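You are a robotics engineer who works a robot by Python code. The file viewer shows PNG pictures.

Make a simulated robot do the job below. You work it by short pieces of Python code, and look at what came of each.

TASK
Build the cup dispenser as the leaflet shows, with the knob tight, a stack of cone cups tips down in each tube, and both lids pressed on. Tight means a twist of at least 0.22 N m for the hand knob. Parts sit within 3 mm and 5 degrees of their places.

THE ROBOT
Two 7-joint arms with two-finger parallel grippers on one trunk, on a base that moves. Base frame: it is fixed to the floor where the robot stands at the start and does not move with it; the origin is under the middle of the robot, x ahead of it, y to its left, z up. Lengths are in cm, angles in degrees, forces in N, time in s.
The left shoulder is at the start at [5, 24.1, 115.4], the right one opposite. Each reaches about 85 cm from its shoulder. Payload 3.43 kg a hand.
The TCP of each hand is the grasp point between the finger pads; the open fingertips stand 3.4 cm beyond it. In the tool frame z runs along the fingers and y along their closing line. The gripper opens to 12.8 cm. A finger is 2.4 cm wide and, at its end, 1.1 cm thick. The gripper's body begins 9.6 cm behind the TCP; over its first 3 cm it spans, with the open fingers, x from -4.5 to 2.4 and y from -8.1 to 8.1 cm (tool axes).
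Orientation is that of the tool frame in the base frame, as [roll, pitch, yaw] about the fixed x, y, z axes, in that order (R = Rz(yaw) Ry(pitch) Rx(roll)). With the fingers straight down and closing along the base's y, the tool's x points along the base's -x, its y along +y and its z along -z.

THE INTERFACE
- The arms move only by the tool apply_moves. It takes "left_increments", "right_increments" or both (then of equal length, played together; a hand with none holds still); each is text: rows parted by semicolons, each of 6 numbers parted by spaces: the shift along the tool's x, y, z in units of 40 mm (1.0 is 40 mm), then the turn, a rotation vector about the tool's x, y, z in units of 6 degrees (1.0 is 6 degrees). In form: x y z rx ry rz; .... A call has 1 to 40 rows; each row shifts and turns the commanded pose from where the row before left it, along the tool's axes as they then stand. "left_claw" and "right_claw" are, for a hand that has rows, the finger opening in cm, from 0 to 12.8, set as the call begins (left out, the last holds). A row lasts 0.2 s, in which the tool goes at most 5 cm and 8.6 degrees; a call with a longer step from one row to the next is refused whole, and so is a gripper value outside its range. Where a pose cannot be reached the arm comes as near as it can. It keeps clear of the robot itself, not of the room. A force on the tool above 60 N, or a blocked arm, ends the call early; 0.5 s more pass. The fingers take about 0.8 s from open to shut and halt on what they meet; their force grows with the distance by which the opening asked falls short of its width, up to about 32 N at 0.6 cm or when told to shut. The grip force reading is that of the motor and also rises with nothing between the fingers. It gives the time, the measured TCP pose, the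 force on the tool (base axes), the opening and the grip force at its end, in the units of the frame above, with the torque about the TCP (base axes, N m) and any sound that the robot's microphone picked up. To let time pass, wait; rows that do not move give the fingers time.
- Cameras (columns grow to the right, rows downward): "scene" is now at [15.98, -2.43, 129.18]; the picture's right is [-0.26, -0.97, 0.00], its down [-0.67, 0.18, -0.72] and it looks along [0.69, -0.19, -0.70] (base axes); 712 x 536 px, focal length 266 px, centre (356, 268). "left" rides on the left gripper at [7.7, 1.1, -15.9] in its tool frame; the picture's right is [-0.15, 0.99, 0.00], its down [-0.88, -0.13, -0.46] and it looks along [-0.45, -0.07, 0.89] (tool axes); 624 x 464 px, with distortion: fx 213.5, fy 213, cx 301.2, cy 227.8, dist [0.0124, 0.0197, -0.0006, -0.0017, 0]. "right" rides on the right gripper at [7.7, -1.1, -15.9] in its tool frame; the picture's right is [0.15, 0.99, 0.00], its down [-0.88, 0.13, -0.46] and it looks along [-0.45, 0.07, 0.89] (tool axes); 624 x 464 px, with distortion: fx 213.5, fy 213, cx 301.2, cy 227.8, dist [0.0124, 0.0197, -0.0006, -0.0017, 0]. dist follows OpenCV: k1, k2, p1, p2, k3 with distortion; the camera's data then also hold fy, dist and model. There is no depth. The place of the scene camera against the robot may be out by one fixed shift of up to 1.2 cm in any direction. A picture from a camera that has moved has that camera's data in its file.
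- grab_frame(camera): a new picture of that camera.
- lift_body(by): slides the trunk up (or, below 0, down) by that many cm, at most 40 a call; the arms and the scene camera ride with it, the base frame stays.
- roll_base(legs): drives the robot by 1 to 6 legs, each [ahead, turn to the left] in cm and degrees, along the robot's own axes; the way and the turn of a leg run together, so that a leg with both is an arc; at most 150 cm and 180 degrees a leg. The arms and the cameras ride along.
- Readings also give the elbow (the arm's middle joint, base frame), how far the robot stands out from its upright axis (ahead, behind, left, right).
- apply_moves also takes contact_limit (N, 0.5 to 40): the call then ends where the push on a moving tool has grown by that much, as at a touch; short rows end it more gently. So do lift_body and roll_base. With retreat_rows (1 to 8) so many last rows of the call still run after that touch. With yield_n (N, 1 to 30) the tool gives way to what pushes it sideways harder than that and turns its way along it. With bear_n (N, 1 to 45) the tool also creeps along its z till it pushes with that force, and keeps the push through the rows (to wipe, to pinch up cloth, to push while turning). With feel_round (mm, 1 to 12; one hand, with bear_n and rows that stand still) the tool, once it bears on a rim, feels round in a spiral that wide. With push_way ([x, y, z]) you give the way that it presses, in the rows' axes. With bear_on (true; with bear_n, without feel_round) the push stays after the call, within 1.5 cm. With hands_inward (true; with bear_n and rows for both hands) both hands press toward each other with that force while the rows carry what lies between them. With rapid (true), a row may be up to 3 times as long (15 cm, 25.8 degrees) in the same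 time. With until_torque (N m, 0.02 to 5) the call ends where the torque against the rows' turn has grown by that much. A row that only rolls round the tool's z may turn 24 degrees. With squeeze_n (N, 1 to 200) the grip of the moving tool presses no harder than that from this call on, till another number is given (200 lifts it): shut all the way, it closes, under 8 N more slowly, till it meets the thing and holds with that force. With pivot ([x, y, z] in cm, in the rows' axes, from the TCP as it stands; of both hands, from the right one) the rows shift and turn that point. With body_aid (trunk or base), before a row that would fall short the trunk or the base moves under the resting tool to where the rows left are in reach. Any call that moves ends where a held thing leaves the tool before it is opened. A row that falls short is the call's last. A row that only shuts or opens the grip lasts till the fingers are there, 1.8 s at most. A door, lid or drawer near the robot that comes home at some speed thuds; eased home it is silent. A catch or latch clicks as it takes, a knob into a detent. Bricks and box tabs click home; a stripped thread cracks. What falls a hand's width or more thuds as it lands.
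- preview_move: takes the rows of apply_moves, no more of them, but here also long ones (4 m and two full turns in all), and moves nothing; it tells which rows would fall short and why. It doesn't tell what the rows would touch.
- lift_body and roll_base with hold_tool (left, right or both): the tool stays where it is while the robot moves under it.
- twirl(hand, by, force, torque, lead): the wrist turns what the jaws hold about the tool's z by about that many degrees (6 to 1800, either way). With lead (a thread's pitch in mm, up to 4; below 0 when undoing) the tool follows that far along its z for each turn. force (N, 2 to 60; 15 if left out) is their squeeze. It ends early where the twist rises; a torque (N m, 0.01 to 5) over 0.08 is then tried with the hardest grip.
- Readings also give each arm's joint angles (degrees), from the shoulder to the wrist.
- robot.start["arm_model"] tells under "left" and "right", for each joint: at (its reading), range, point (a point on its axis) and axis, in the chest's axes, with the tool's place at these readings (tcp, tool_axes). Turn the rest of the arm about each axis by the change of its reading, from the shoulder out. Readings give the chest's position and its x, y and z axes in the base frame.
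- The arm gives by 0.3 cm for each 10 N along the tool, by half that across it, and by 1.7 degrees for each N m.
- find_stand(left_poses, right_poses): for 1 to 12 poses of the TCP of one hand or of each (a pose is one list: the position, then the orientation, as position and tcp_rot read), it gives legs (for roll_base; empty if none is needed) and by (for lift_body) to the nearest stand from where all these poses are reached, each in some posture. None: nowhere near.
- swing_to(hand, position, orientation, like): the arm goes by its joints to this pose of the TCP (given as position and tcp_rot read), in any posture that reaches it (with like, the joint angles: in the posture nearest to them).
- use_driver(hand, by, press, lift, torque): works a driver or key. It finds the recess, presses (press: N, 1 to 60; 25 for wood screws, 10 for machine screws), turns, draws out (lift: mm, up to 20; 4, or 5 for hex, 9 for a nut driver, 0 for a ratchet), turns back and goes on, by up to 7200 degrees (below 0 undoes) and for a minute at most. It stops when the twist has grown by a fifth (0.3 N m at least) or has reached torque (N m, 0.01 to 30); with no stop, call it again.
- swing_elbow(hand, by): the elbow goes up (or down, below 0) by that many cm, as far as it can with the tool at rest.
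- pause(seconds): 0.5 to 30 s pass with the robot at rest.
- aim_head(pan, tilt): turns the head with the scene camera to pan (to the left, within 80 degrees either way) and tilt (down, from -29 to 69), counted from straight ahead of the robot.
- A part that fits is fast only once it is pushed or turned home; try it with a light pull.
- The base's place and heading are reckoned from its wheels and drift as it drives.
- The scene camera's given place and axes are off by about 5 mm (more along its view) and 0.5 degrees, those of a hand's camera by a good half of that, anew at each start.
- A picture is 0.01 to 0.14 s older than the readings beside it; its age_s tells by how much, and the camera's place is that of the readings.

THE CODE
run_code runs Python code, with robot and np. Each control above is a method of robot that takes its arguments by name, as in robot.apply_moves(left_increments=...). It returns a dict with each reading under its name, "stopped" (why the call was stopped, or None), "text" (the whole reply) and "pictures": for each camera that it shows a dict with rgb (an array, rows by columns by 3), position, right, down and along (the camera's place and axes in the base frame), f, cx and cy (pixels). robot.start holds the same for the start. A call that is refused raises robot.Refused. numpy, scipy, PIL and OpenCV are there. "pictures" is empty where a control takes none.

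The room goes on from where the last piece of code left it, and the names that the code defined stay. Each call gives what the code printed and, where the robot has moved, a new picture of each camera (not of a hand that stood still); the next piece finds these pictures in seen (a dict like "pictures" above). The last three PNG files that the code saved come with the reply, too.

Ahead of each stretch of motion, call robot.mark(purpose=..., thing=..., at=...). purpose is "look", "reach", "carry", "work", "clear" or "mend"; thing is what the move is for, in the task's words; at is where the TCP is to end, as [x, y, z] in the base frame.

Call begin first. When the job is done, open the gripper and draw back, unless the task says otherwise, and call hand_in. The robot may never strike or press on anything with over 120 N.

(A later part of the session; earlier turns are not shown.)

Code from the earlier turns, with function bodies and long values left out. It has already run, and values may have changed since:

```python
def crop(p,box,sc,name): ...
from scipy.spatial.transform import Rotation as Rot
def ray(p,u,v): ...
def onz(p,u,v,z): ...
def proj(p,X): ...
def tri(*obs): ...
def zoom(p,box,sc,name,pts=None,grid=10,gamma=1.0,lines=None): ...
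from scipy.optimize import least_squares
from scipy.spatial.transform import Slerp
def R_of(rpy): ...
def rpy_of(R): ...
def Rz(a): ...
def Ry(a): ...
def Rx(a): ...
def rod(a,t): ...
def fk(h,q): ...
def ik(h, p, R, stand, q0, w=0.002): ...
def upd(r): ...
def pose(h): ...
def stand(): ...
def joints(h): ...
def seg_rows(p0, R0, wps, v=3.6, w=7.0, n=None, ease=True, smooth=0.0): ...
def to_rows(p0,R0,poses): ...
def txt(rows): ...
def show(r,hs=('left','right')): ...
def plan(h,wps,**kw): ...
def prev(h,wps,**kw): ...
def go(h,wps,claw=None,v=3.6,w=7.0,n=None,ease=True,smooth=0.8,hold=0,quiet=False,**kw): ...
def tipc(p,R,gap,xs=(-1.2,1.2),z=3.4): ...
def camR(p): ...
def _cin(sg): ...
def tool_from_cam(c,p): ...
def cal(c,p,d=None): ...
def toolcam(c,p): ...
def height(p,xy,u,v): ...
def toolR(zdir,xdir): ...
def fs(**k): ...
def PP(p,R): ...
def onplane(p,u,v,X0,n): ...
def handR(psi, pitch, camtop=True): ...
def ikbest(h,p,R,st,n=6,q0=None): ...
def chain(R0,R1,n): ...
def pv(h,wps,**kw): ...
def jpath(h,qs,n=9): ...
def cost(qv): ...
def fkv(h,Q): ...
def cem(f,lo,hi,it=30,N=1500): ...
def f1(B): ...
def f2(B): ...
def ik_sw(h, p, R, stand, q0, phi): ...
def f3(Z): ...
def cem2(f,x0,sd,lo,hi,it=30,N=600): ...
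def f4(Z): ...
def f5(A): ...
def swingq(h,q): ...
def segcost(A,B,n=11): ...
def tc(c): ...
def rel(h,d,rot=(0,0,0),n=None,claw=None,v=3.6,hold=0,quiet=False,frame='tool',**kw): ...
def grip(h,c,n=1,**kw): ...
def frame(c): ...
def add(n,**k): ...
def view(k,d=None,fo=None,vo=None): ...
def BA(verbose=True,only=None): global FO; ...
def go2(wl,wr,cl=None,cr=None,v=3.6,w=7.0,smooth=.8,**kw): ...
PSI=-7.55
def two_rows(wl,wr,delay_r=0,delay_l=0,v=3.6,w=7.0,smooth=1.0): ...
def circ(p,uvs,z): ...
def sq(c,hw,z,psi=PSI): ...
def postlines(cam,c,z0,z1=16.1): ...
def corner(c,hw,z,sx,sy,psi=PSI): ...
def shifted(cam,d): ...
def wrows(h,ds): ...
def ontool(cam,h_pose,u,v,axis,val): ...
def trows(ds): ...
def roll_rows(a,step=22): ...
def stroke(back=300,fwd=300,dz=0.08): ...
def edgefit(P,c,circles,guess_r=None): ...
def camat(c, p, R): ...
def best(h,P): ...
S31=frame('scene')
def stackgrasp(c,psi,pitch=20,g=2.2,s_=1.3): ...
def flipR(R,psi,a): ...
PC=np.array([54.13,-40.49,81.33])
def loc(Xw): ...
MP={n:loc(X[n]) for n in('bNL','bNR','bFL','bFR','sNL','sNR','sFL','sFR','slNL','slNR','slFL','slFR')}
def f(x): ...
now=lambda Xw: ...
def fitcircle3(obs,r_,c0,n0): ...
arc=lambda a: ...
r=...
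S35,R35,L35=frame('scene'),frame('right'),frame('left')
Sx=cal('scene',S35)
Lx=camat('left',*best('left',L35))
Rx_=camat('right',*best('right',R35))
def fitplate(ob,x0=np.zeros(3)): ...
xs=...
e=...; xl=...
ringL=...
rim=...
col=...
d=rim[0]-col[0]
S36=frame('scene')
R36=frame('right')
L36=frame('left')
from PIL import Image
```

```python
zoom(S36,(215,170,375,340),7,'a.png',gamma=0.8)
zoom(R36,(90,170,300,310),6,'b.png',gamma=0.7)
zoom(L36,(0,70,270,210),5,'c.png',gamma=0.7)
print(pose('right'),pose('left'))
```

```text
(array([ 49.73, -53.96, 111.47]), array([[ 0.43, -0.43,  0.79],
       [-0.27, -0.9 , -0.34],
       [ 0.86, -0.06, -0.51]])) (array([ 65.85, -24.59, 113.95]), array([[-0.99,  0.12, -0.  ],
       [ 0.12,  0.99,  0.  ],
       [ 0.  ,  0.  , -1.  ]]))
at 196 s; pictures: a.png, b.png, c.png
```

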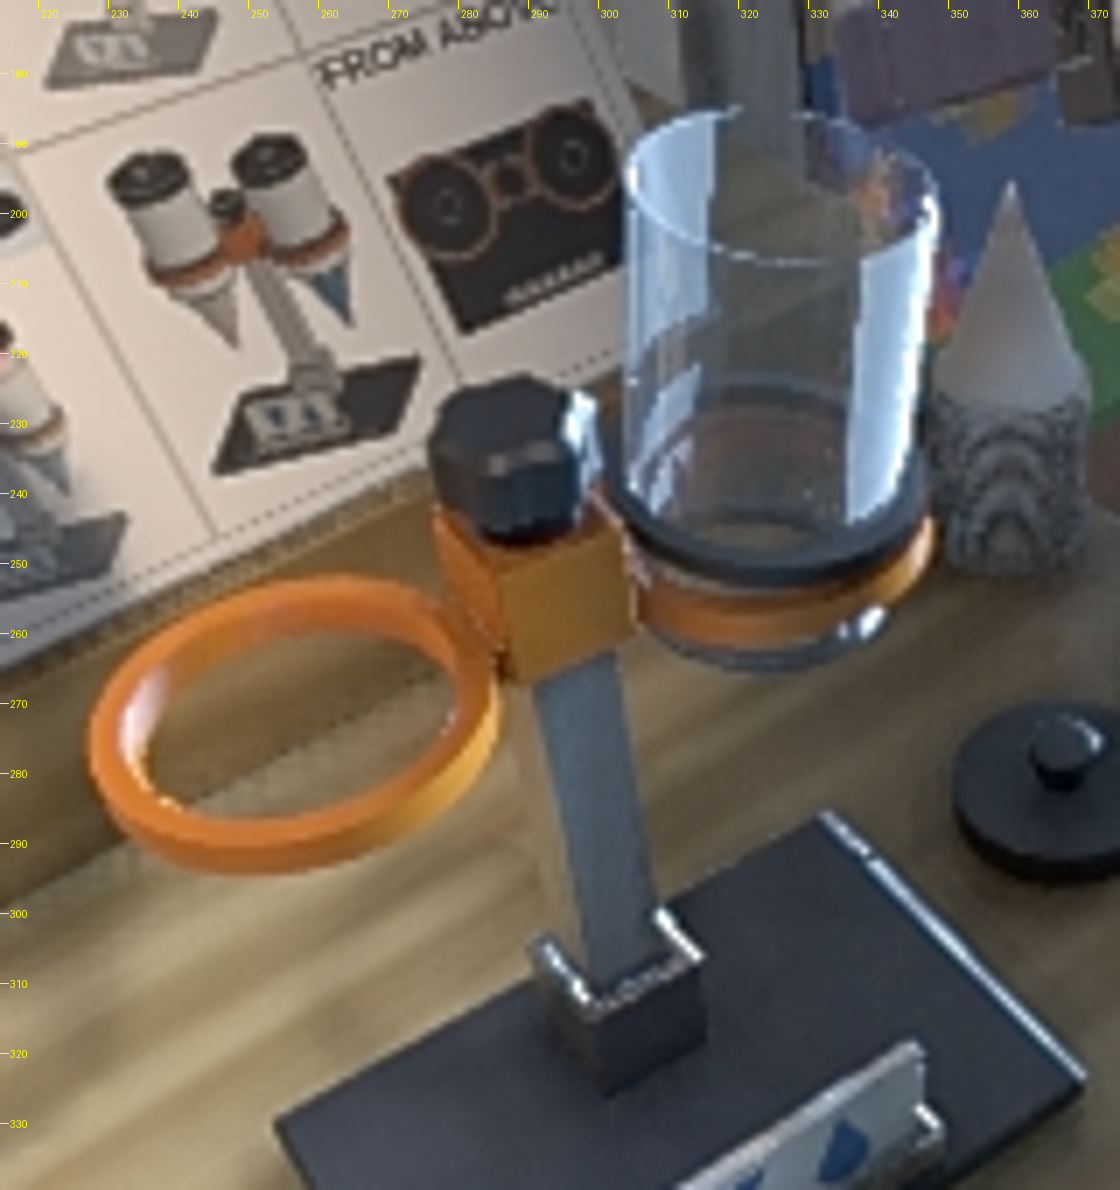

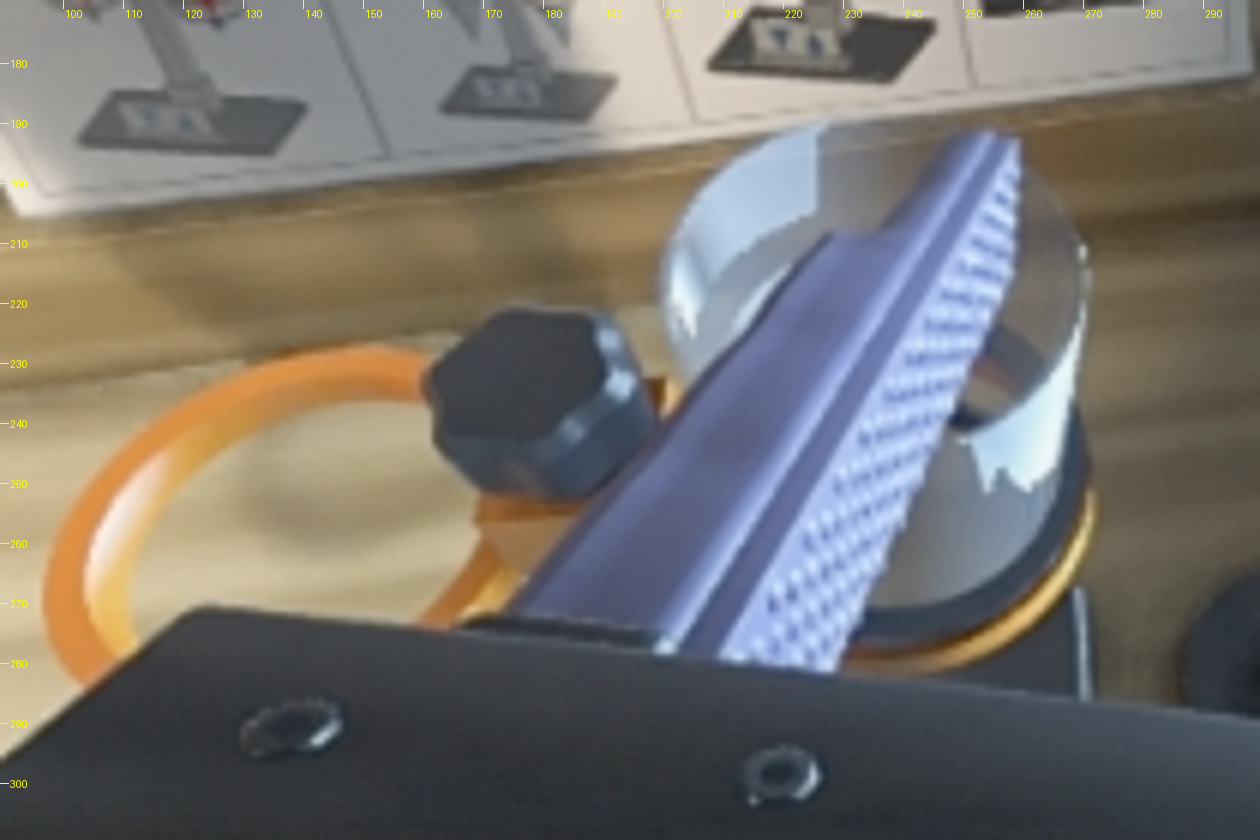

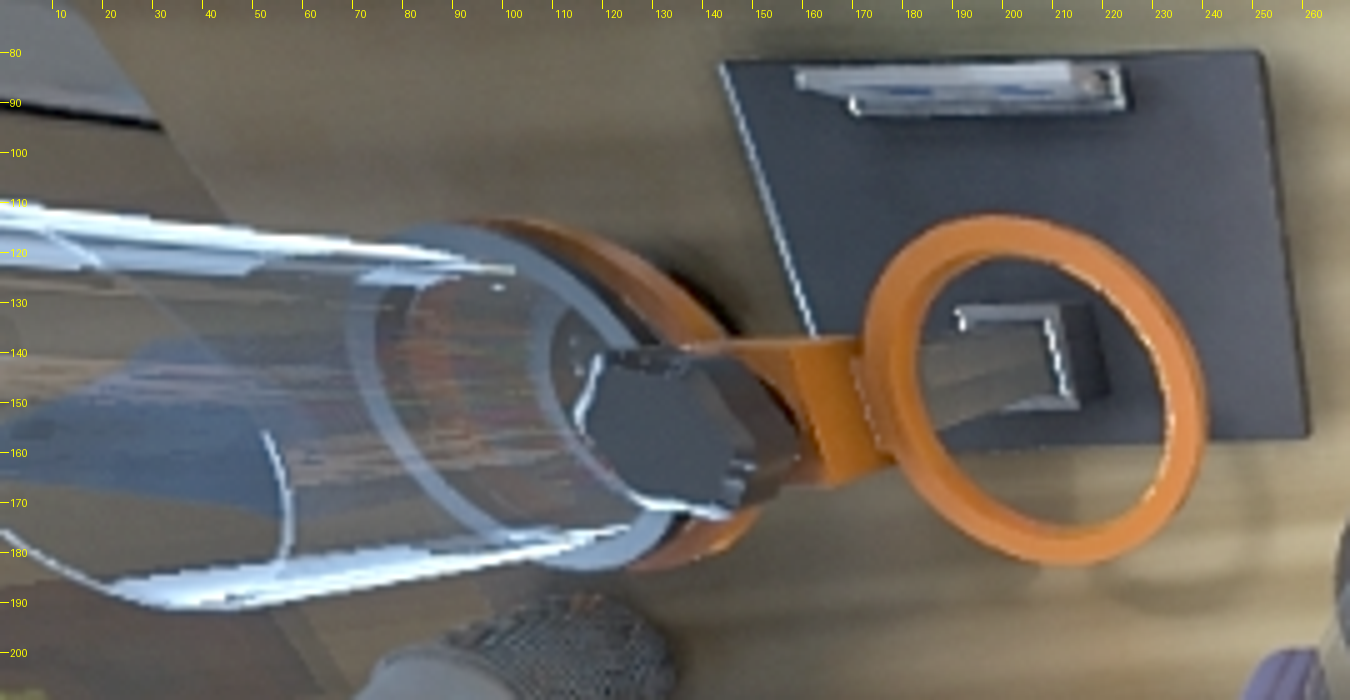

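```python
def circle(c,r,n=(0,0,1),k=48):
    n=np.array(n,float);n/=np.linalg.norm(n); a=np.cross(n,[0,1,0]);a/=np.linalg.norm(a);b=np.cross(n,a)
    t=np.linspace(0,2*np.pi,k); return np.array(c,float)+r*(np.cos(t)[:,None]*a+np.sin(t)[:,None]*b)
def boxpts(x,y,z,st=0.5):
    g=lambda a:np.linspace(a[0],a[1],max(2,int(np.ceil(abs(a[1]-a[0])/st))+1))
    X,Y,Z=np.meshgrid(g(x),g(y),g(z),indexing='ij'); P=np.c_[X.ravel(),Y.ravel(),Z.ravel()]
    m=np.isin(P[:,0],x)|np.isin(P[:,1],y)|np.isin(P[:,2],z); return P[m]
def gpts(gap):
    out={}
    for s,nm in((1,'f+'),(-1,'f-')):
        a=s*gap/2
        out[nm]=np.vstack([boxpts((-1.2,1.2),(a,a+s*1.1),(1,3.4),.4),boxpts((-1.2,1.2),(a,a+s*1.8),(-4,1),.5),boxpts((-1.4,1.4),(a,a+s*2.6),(-9.6,-4),.7)])
    out['body']=np.vstack([boxpts((-4.5,2.4),(-8.1,8.1),(-12.6,-9.6),1),boxpts((-5,5),(-8.1,8.1),(-20,-12.6),1.5),boxpts((2,10.6),(-3.5,3.5),(-20,-14),1.5)])
    return out
def sd_cyl(P,c0,n,r,h):
    n=np.array(n,float);n/=np.linalg.norm(n); d=P-np.array(c0,float); a=d@n; rr=np.linalg.norm(d-a[:,None]*n,axis=1)
    dx=rr-r; dz=np.abs(a-h/2)-h/2
    return np.where((dx<0)&(dz<0),np.maximum(dx,dz),np.hypot(np.maximum(dx,0),np.maximum(dz,0)))
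def sd_box(P,c,R,half):
    q=np.abs((P-np.array(c,float))@R)-np.array(half,float); return np.linalg.norm(np.maximum(q,0),axis=1)+np.minimum(q.max(1),0)
def clear(h,wps,gap,obs,extra=None,start=None,sub=3,**kw):
    p,R=pose(h) if start is None else start
    ps=[(p,R)]+seg_rows(p,R,wps,**kw); G=gpts(gap) if np.isscalar(gap) else None
    res={}
    for i in range(len(ps)-1):
        sl=Slerp([0,1],Rot.from_matrix([ps[i][1],ps[i+1][1]]))
        for t in np.linspace(0,1,sub+1)[(0 if i==0 else 1):]:
            pp=ps[i][0]*(1-t)+ps[i+1][0]*t; RR=sl(t).as_matrix(); g=dict(G)
            if extra is not None: g['held']=extra
            for k,Pt in g.items():
                W=Pt@RR.T+pp
                for nm,f in obs.items():
                    d=float(f(W).min())
                    if (k,nm) not in res or d<res[(k,nm)][0]: res[(k,nm)]=(round(d,2),i+1)
    return len(ps)-1,sorted([(v,k) for k,v in res.items() if v[0]<3.0])
cS=cal('scene',S36); cR=camat('right',*best('right',R36)); cL=camat('left',*best('left',L36))
ringR=np.array([56.4,-48.1,99.1]); ringL=np.array([59.15,-36.1,99.1]); hub=np.array([57.75,-42.1,101.4])
axT=np.array([-0.11,-0.11,0.99]); axT/=np.linalg.norm(axT); rimT=np.array([55.2,-49.2,107.9])
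def model(c):
    return [proj(c,circle(ringR,4.5)),proj(c,circle(ringL,4.5)),proj(c,circle(ringL,3.62)),proj(c,circle(rimT,3.5,axT)),proj(c,circle(rimT-7.8*axT,4.2,axT)),proj(c,circle(np.r_[hub[:2],104],1.85))]
zoom(S36,(215,170,375,310),7,'a.png',gamma=0.8,lines=model(cS))
zoom(R36,(90,170,300,310),6,'b.png',gamma=0.7,lines=model(cR))
zoom(L36,(0,70,270,210),5,'c.png',gamma=0.7,lines=model(cL))
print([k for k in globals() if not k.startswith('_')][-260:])
```

```text
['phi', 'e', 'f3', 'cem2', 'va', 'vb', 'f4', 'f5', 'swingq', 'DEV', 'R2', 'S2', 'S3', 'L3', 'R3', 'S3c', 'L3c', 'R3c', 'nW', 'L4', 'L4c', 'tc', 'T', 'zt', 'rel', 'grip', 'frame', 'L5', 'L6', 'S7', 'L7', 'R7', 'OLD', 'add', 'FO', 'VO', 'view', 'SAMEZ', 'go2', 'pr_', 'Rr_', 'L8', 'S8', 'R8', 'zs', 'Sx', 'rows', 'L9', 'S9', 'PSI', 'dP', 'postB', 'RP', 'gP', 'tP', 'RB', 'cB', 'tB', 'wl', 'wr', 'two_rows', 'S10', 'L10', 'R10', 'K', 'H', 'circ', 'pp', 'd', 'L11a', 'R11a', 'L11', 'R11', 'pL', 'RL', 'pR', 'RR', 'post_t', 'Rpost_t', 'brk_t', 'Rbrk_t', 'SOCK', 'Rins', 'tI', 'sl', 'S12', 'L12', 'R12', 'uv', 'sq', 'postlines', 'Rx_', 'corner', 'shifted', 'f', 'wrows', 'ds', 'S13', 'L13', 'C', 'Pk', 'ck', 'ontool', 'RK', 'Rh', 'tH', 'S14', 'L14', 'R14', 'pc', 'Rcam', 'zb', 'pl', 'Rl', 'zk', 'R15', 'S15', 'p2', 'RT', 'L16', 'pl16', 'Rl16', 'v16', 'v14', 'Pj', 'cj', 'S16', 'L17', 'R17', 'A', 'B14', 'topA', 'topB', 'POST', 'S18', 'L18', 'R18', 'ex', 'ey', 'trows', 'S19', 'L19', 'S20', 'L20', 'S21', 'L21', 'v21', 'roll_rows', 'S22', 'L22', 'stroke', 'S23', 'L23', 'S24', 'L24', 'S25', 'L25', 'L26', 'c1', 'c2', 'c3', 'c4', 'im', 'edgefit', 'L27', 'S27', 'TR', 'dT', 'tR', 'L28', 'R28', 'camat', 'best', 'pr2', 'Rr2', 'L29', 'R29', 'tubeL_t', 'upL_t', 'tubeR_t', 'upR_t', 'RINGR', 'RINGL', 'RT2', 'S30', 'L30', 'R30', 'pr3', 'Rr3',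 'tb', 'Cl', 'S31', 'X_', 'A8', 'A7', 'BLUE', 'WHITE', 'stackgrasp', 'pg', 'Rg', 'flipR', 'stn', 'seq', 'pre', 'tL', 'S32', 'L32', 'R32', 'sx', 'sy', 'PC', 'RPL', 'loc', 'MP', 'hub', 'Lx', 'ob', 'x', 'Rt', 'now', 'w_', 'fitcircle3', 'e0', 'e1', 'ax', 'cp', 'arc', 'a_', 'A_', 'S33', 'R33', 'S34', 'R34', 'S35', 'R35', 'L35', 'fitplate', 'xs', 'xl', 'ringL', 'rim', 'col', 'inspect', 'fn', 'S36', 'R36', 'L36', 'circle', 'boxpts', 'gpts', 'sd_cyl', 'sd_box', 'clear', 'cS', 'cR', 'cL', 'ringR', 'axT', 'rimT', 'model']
at 196 s; pictures: a.png, b.png, c.png
```

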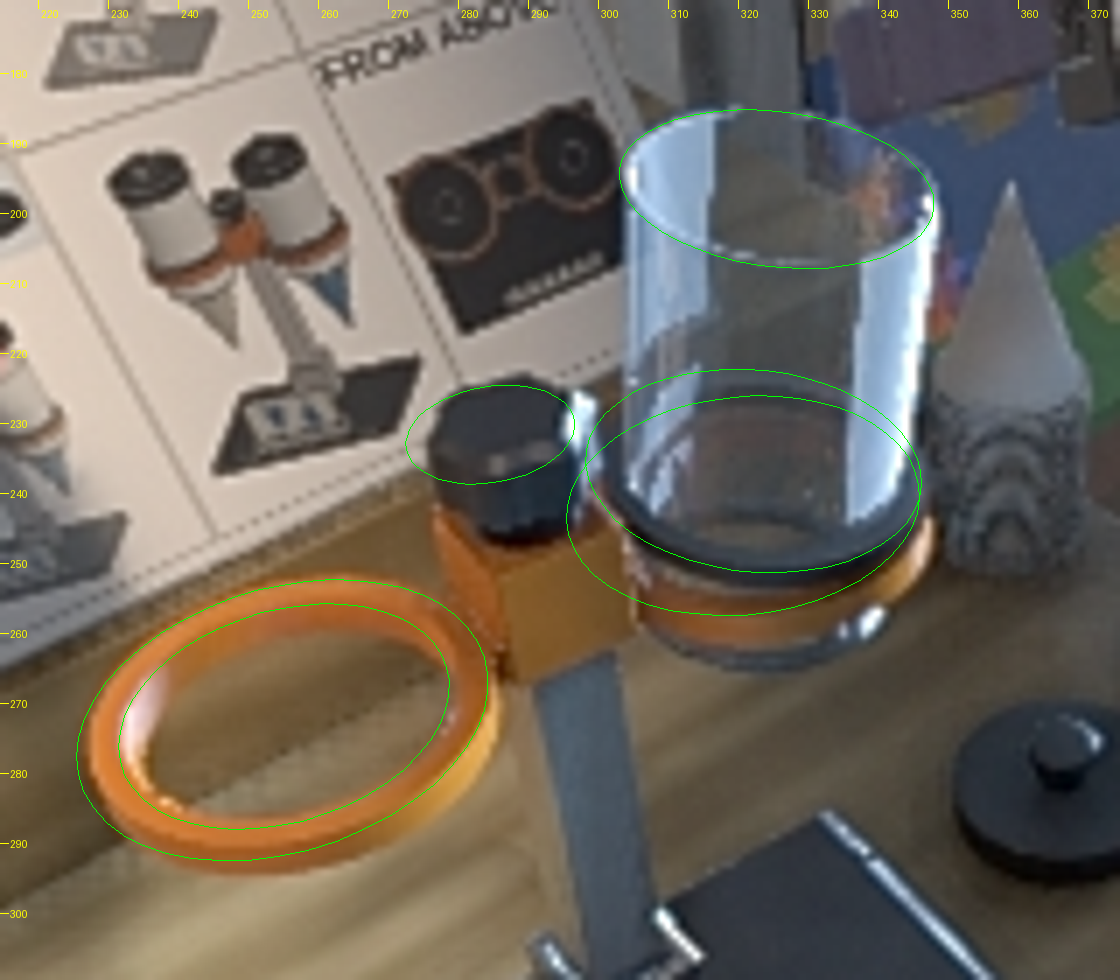

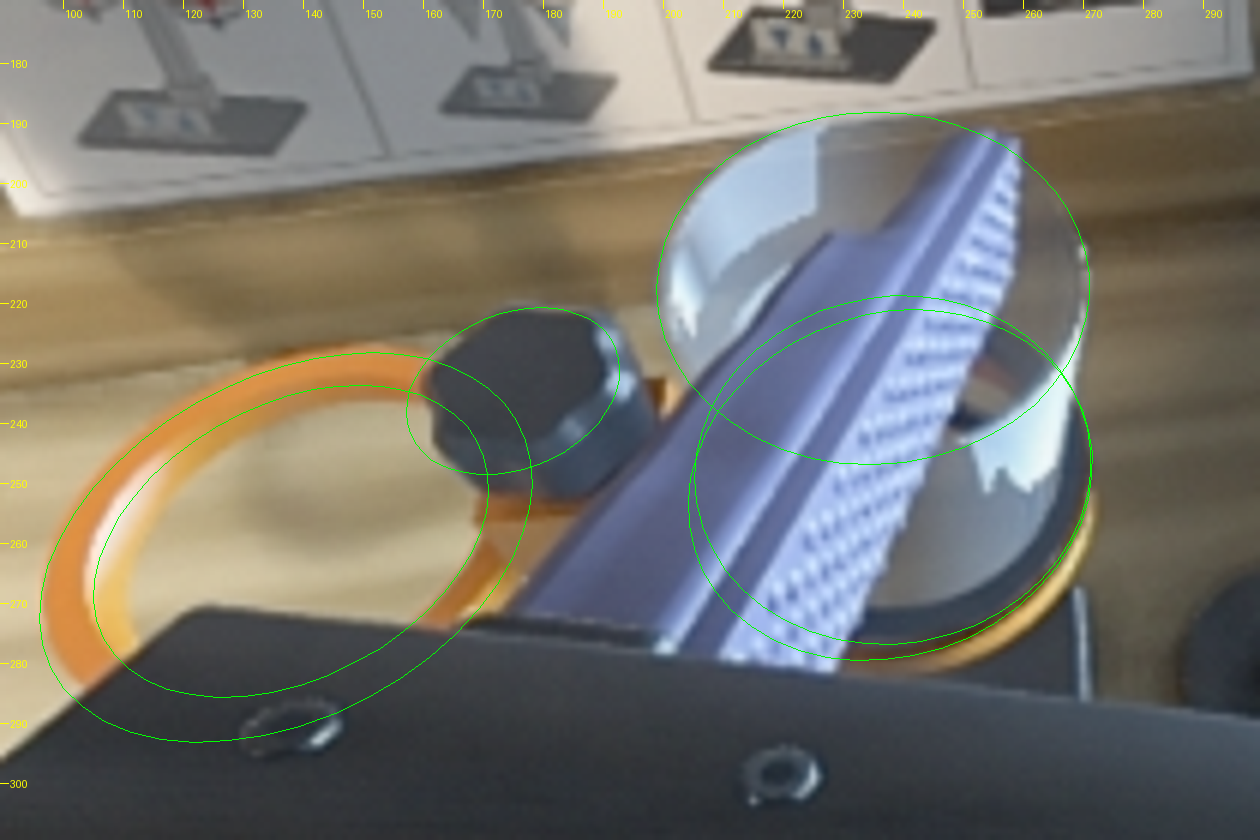

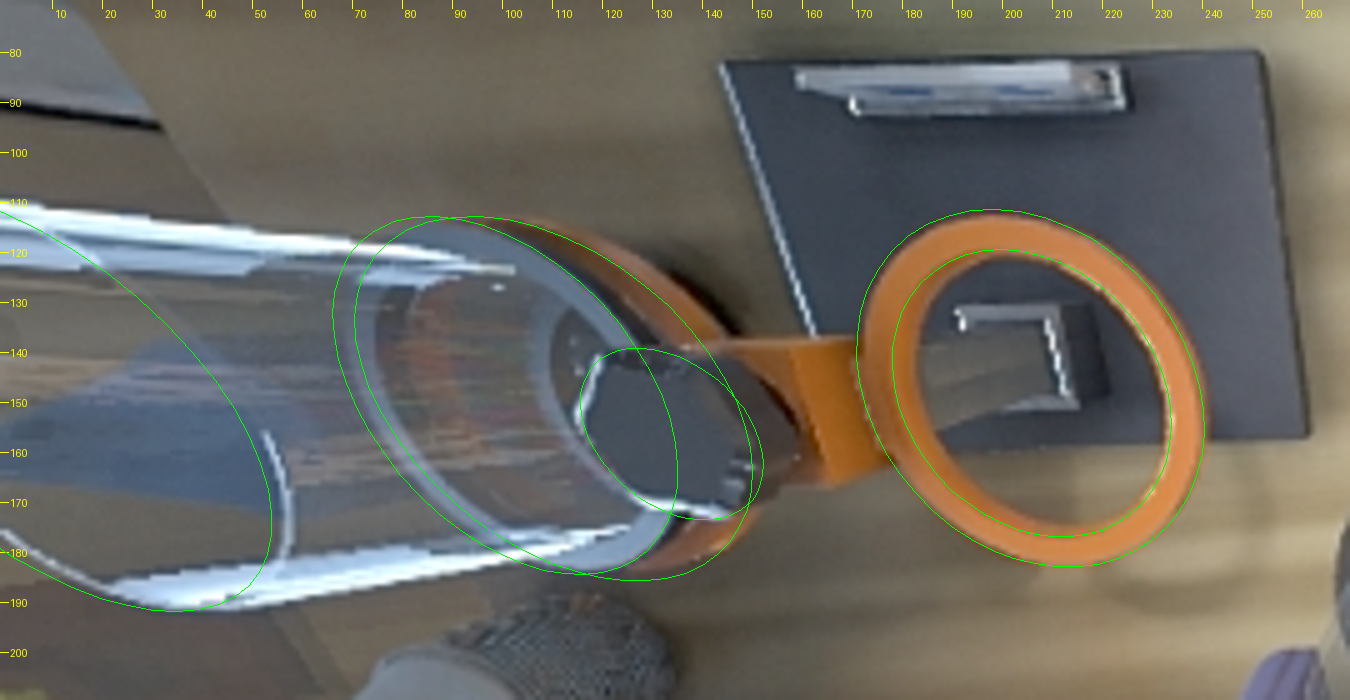

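```python
ringR=np.array([56.4,-48.3,99.1]); ringL=np.array([59.15,-36.25,99.1]); hub=np.array([57.75,-42.3,101.4])
OBS={'tubeR':lambda W:sd_cyl(W,rimT-12*axT,axT,3.5,12),'knob':lambda W:sd_cyl(W,np.r_[hub[:2],97],(0,0,1),2.0,7.1),
     'ringL':lambda W:sd_cyl(W,ringL-[0,0,1.6],(0,0,1),4.5,1.7),'ringR':lambda W:sd_cyl(W,ringR-[0,0,1.6],(0,0,1),4.5,2.3),
     'tubeLheld':lambda W:sd_cyl(W,pose('left')[0]-[0,0,12.6],(0,0,1),4.2,12),
     'lefthand':lambda W:np.minimum(sd_box(W,pose('left')[0]+pose('left')[1]@[0,0,-3],pose('left')[1],(1.4,6,6.6)),sd_box(W,pose('left')[0]+pose('left')[1]@[3,0,-16],pose('left')[1],(8,8.1,6.5)))}
Rm=handR(-45,30); dm=Rz(-45)@[1,0,0]
cm=np.array([55.85,-48.75,0]); pm=cm-1.5*dm+[0,0,107.7]
p0,R0=pose('right')
wm=[(p0+[0.8,1.0,1.0],Slerp([0,1],Rot.from_matrix([R0,Rm]))(0.15).as_matrix()),(pm+[0,0,5.0],Rm),(pm,Rm)]
for g in (7.9,10.6): print(g,clear('right',wm,g,OBS,v=2.2,smooth=0.5))
print(pv('right',wm,v=2.2,smooth=0.5))
```

```text
7.9 (9, [((-0.25, 8), ('f+', 'tubeR')), ((0.79, 9), ('f-', 'tubeR')), ((1.85, 9), ('f-', 'knob')), ((2.9, 6), ('body', 'lefthand'))])
10.6 (9, [((1.06, 9), ('f+', 'tubeR')), ((1.23, 1), ('f-', 'tubeR')), ((1.78, 9), ('f-', 'knob')), ((2.9, 6), ('body', 'lefthand'))])
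(9, 'every row is in reach')
at 196 s; pictures: scene
```

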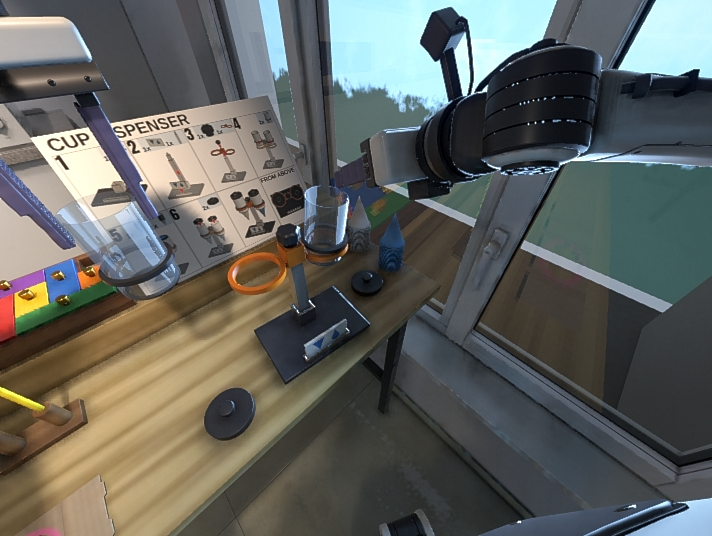

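```python
robot.mark(purpose='mend',thing='right tube',at=pm.tolist())
r=go('right',wm,claw=10.8,v=2.2,smooth=0.5)
S37=frame('scene');R37=frame('right');L37=frame('left')
cS=cal('scene',S37); cR=camat('right',*best('right',R37)); cL=camat('left',*best('left',L37))
zoom(S37,(215,150,395,310),6,'a.png',gamma=0.8,lines=model(cS))
zoom(R37,(180,160,420,320),5,'b.png',gamma=0.7,lines=model(cR))
zoom(L37,(0,70,270,230),5,'c.png',gamma=0.7,lines=model(cL))
```

```text
t 197.7 stopped: None
right [54.73, -47.49, 107.64] [-180.0, -60.1, -45.0] F [-0.7, -0.3, 0.6] T [-0.04, -0.02, 0.0] gap 10.79 0.0 q [105.0, 20.9, -95.4, 118.6, 44.5, -100.2, -76.1] elb [24.12, -57.95, 122.52]
   right joints allow a turn about the tool's z of : [270.0, -130.0]
   stops so far : 1, the hardest at 65 N
   stand [15.99, -11.12, -35.6] [16.01, -11.49, 115.05]
at 198 s; pictures: scene, right, a.png, b.png, c.png
```

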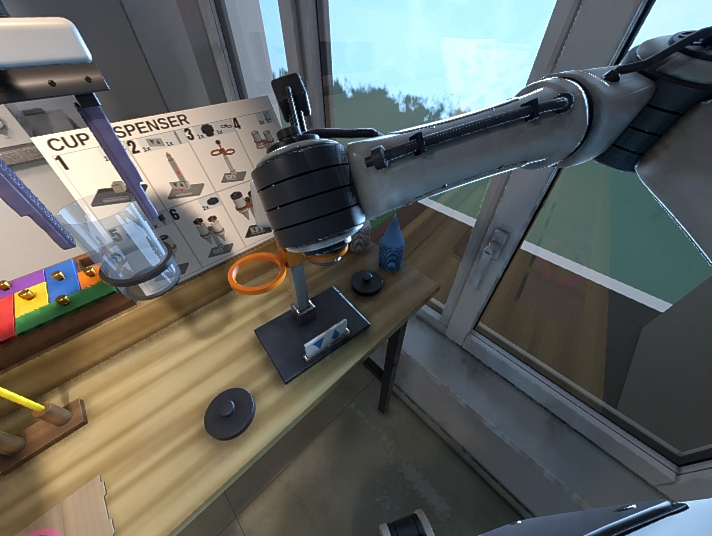

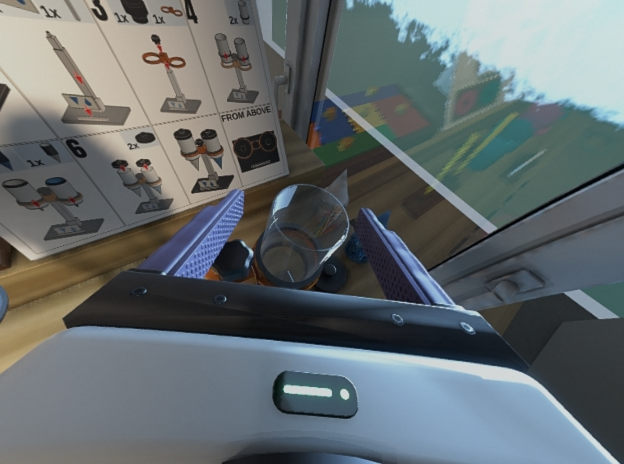

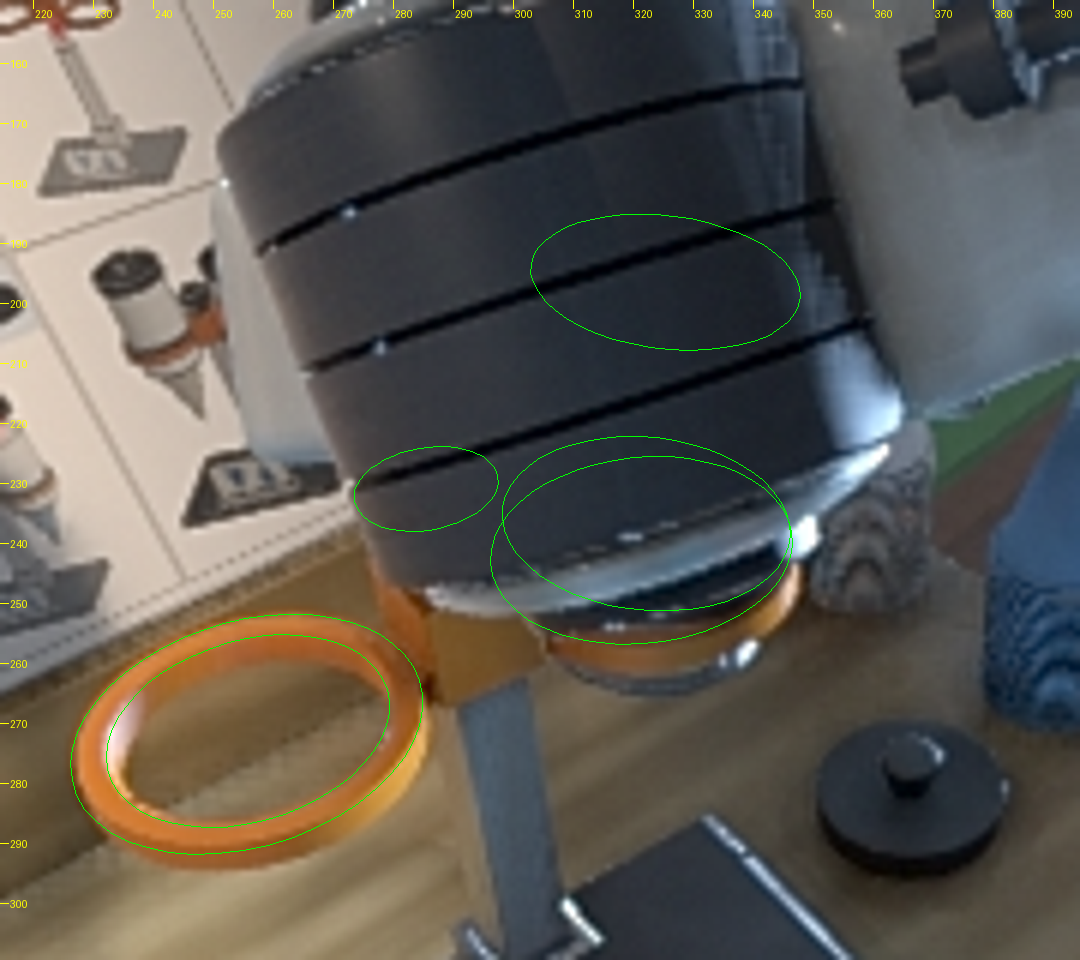

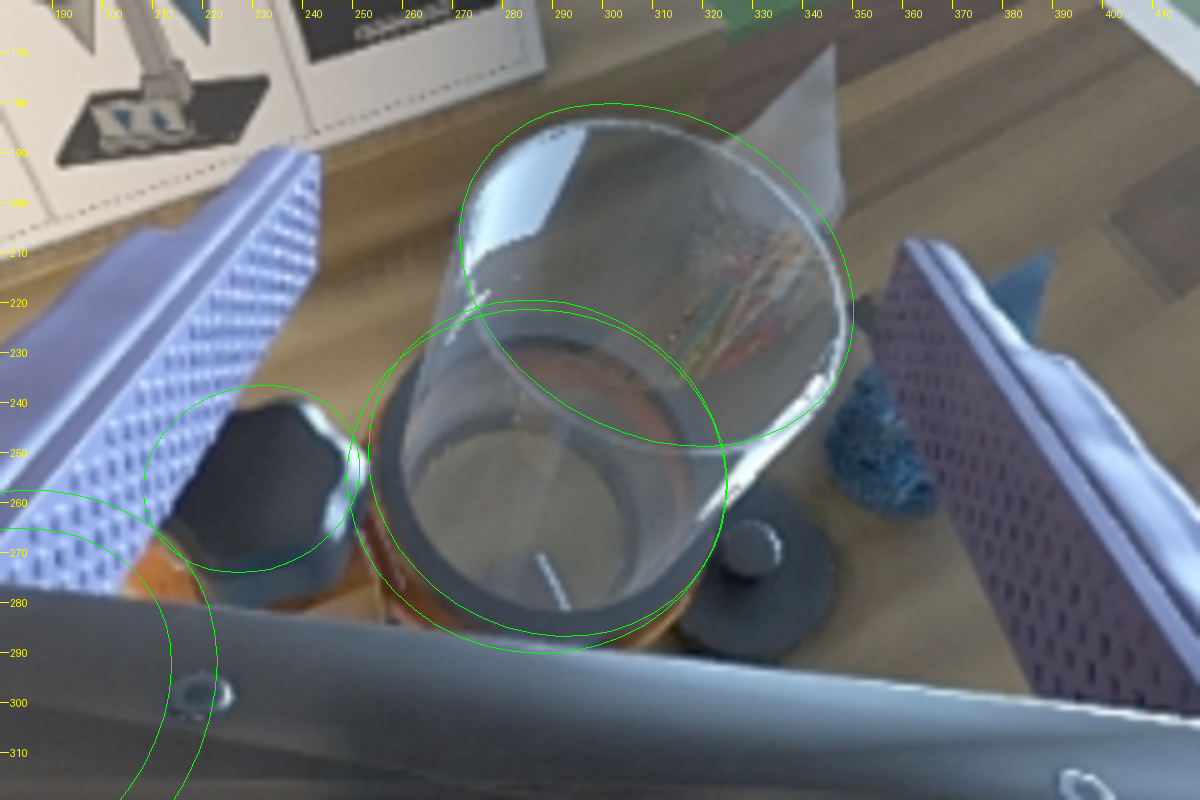

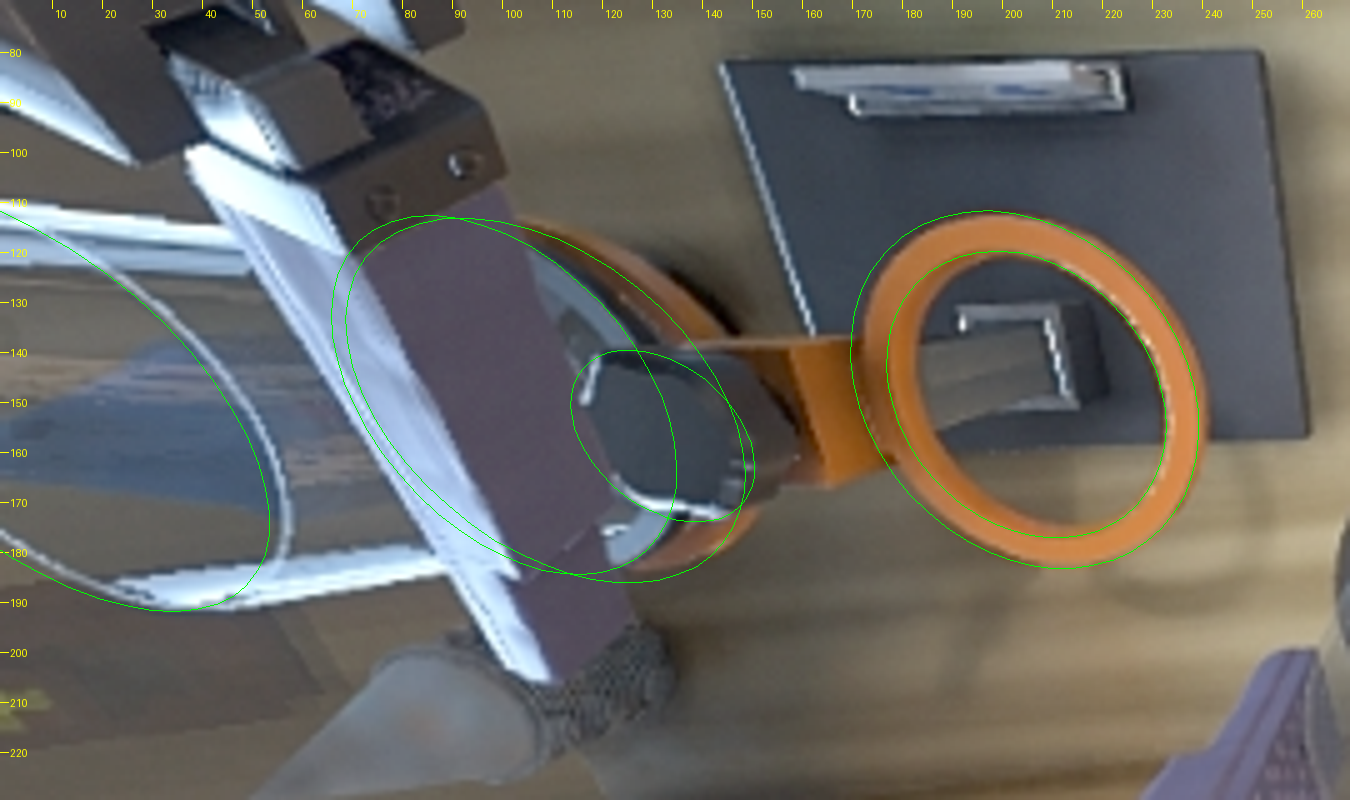

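```python
p0,R0=pose('right')
pt=np.array([56.35,-48.3,0])-1.5*dm+[0,0,107.6]
robot.mark(purpose='mend',thing='right tube',at=pt.tolist())
r=go('right',[(pt,Rm)],claw=7.35,n=4,hold=3,smooth=0,squeeze_n=4)
S38=frame('scene');R38=frame('right');L38=frame('left')
cS=cal('scene',S38); cR=camat('right',*best('right',R38)); cL=camat('left',*best('left',L38))
def model2(c):
    return [proj(c,circle(ringL,4.5)),proj(c,circle(np.r_[ringR[:2],107.4],3.5)),proj(c,circle(np.r_[ringR[:2],99.6],4.2)),proj(c,circle(np.r_[ringR[:2],95.4],3.5))]
zoom(S38,(215,200,395,340),6,'a.png',gamma=0.8,lines=model2(cS))
zoom(R38,(180,160,420,320),5,'b.png',gamma=0.7,lines=model2(cR))
zoom(L38,(0,70,270,230),5,'c.png',gamma=0.7,lines=model2(cL))
```

```text
t 200.3 stopped: None
right [55.37, -47.33, 107.75] [179.9, -60.1, -45.1] F [-0.1, -1.3, 0.9] T [-0.01, -0.03, -0.02] gap 9.22 0.0 q [104.9, 19.9, -95.4, 117.2, 44.4, -100.0, -76.4] elb [24.35, -57.78, 122.47]
   left_mean force : [0.04, 0.08, -0.78]
   right_mean force : [0.14, -0.03, 0.06]
   right joints allow a turn about the tool's z of : [270.0, -120.0]
   stops so far : 1, the hardest at 65 N
   stand [15.99, -11.12, -35.6] [16.01, -11.49, 115.05]
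at 201 s; pictures: scene, right, a.png, b.png, c.png
```

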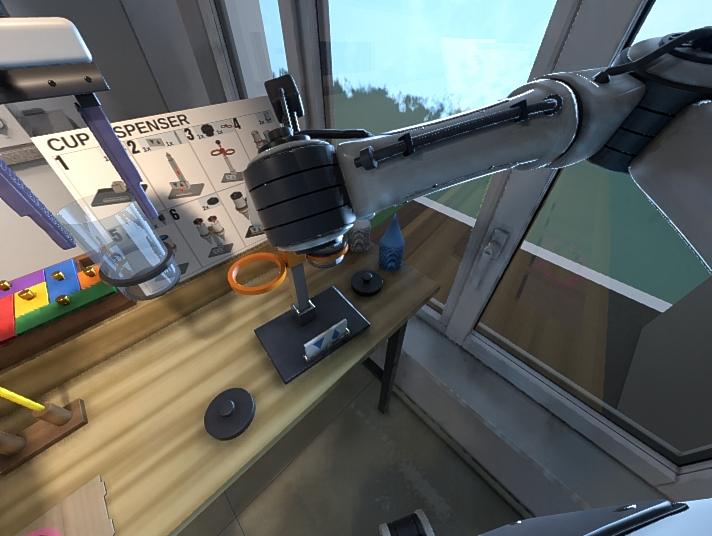

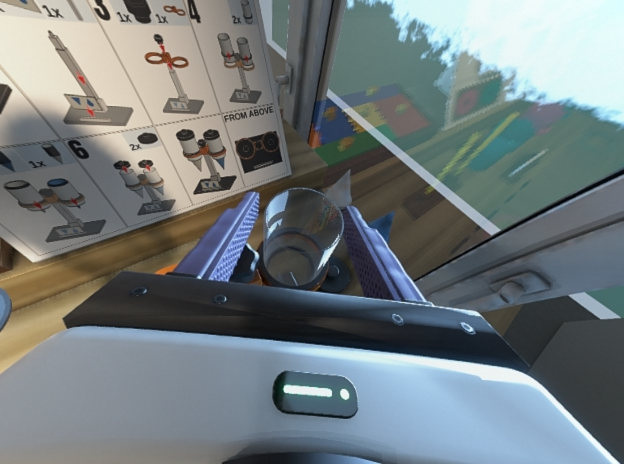

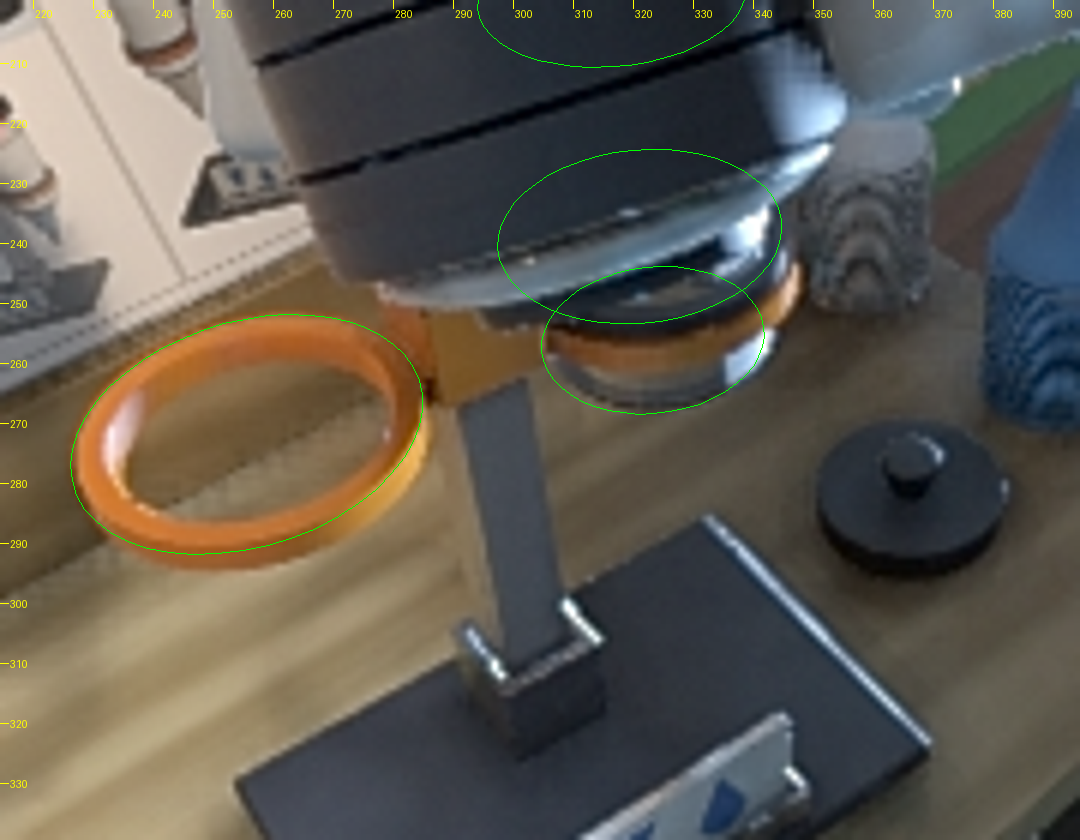

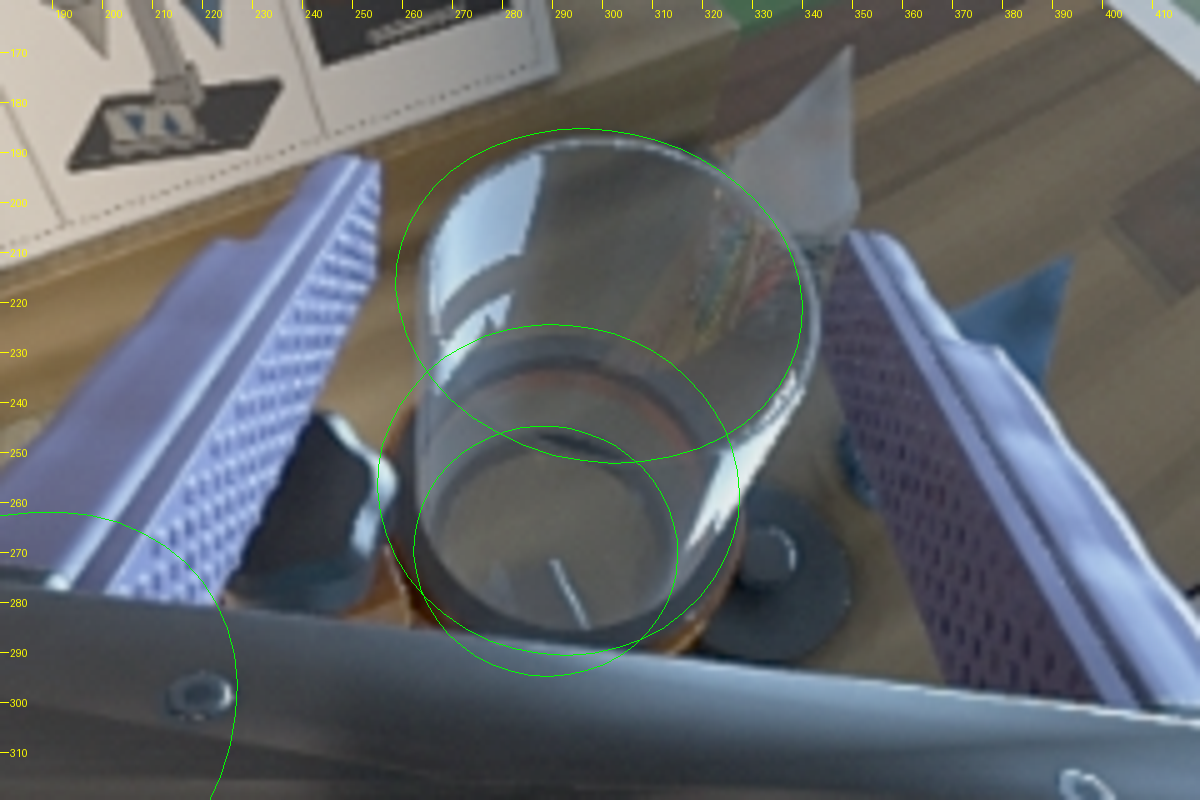

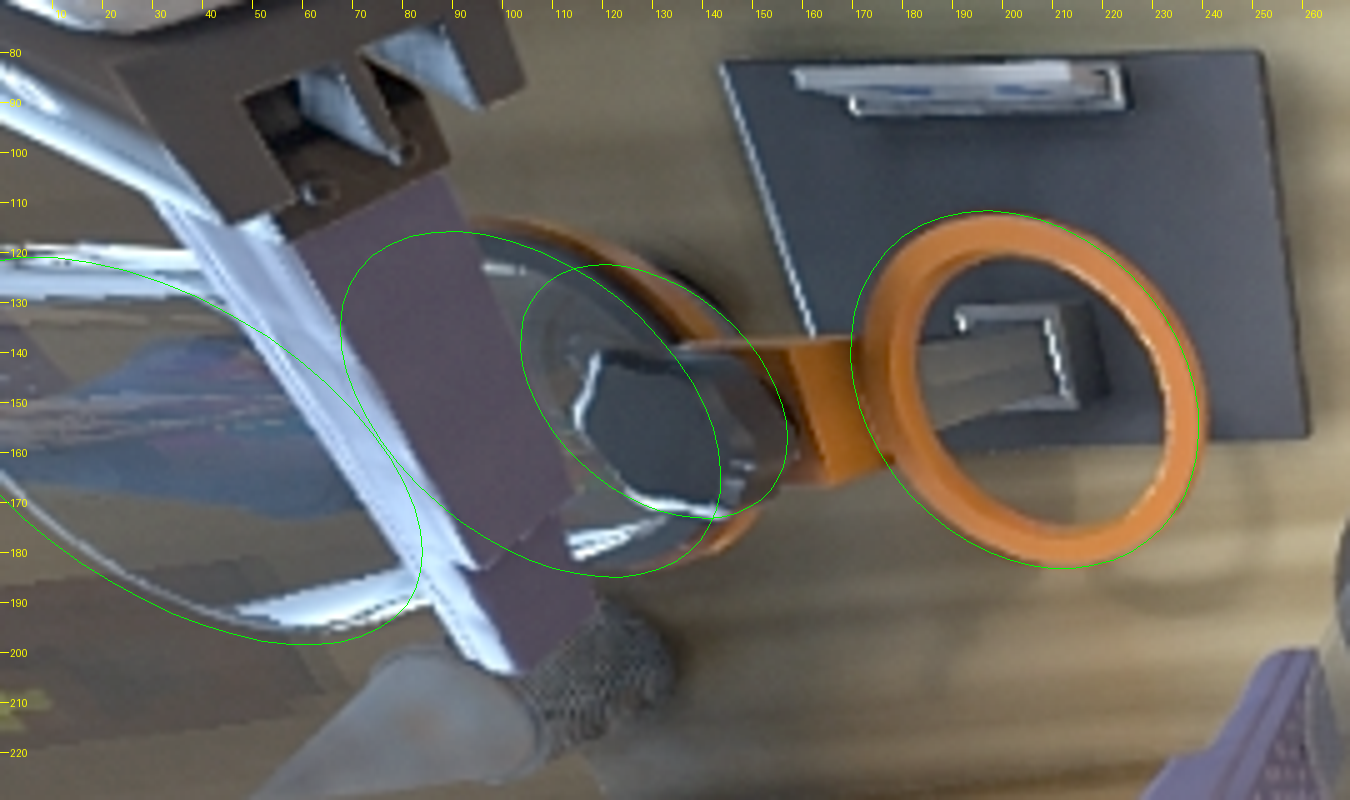

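```python
S39=frame('scene');R39=frame('right');L39=frame('left')
g=robot.grab_frame(camera='right'); print({k:v for k,v in g.items() if k!='pictures'})
zoom(R39,(230,170,370,300),9,'b.png',gamma=0.7)
zoom(S39,(270,230,380,340),10,'a.png',gamma=0.8)
zoom(S31,(270,230,380,340),10,'c.png',gamma=0.8)
```

```text
{'stopped': None, 'text': 'taken', 'taken': ''}
at 201 s; pictures: b.png, a.png, c.png
```

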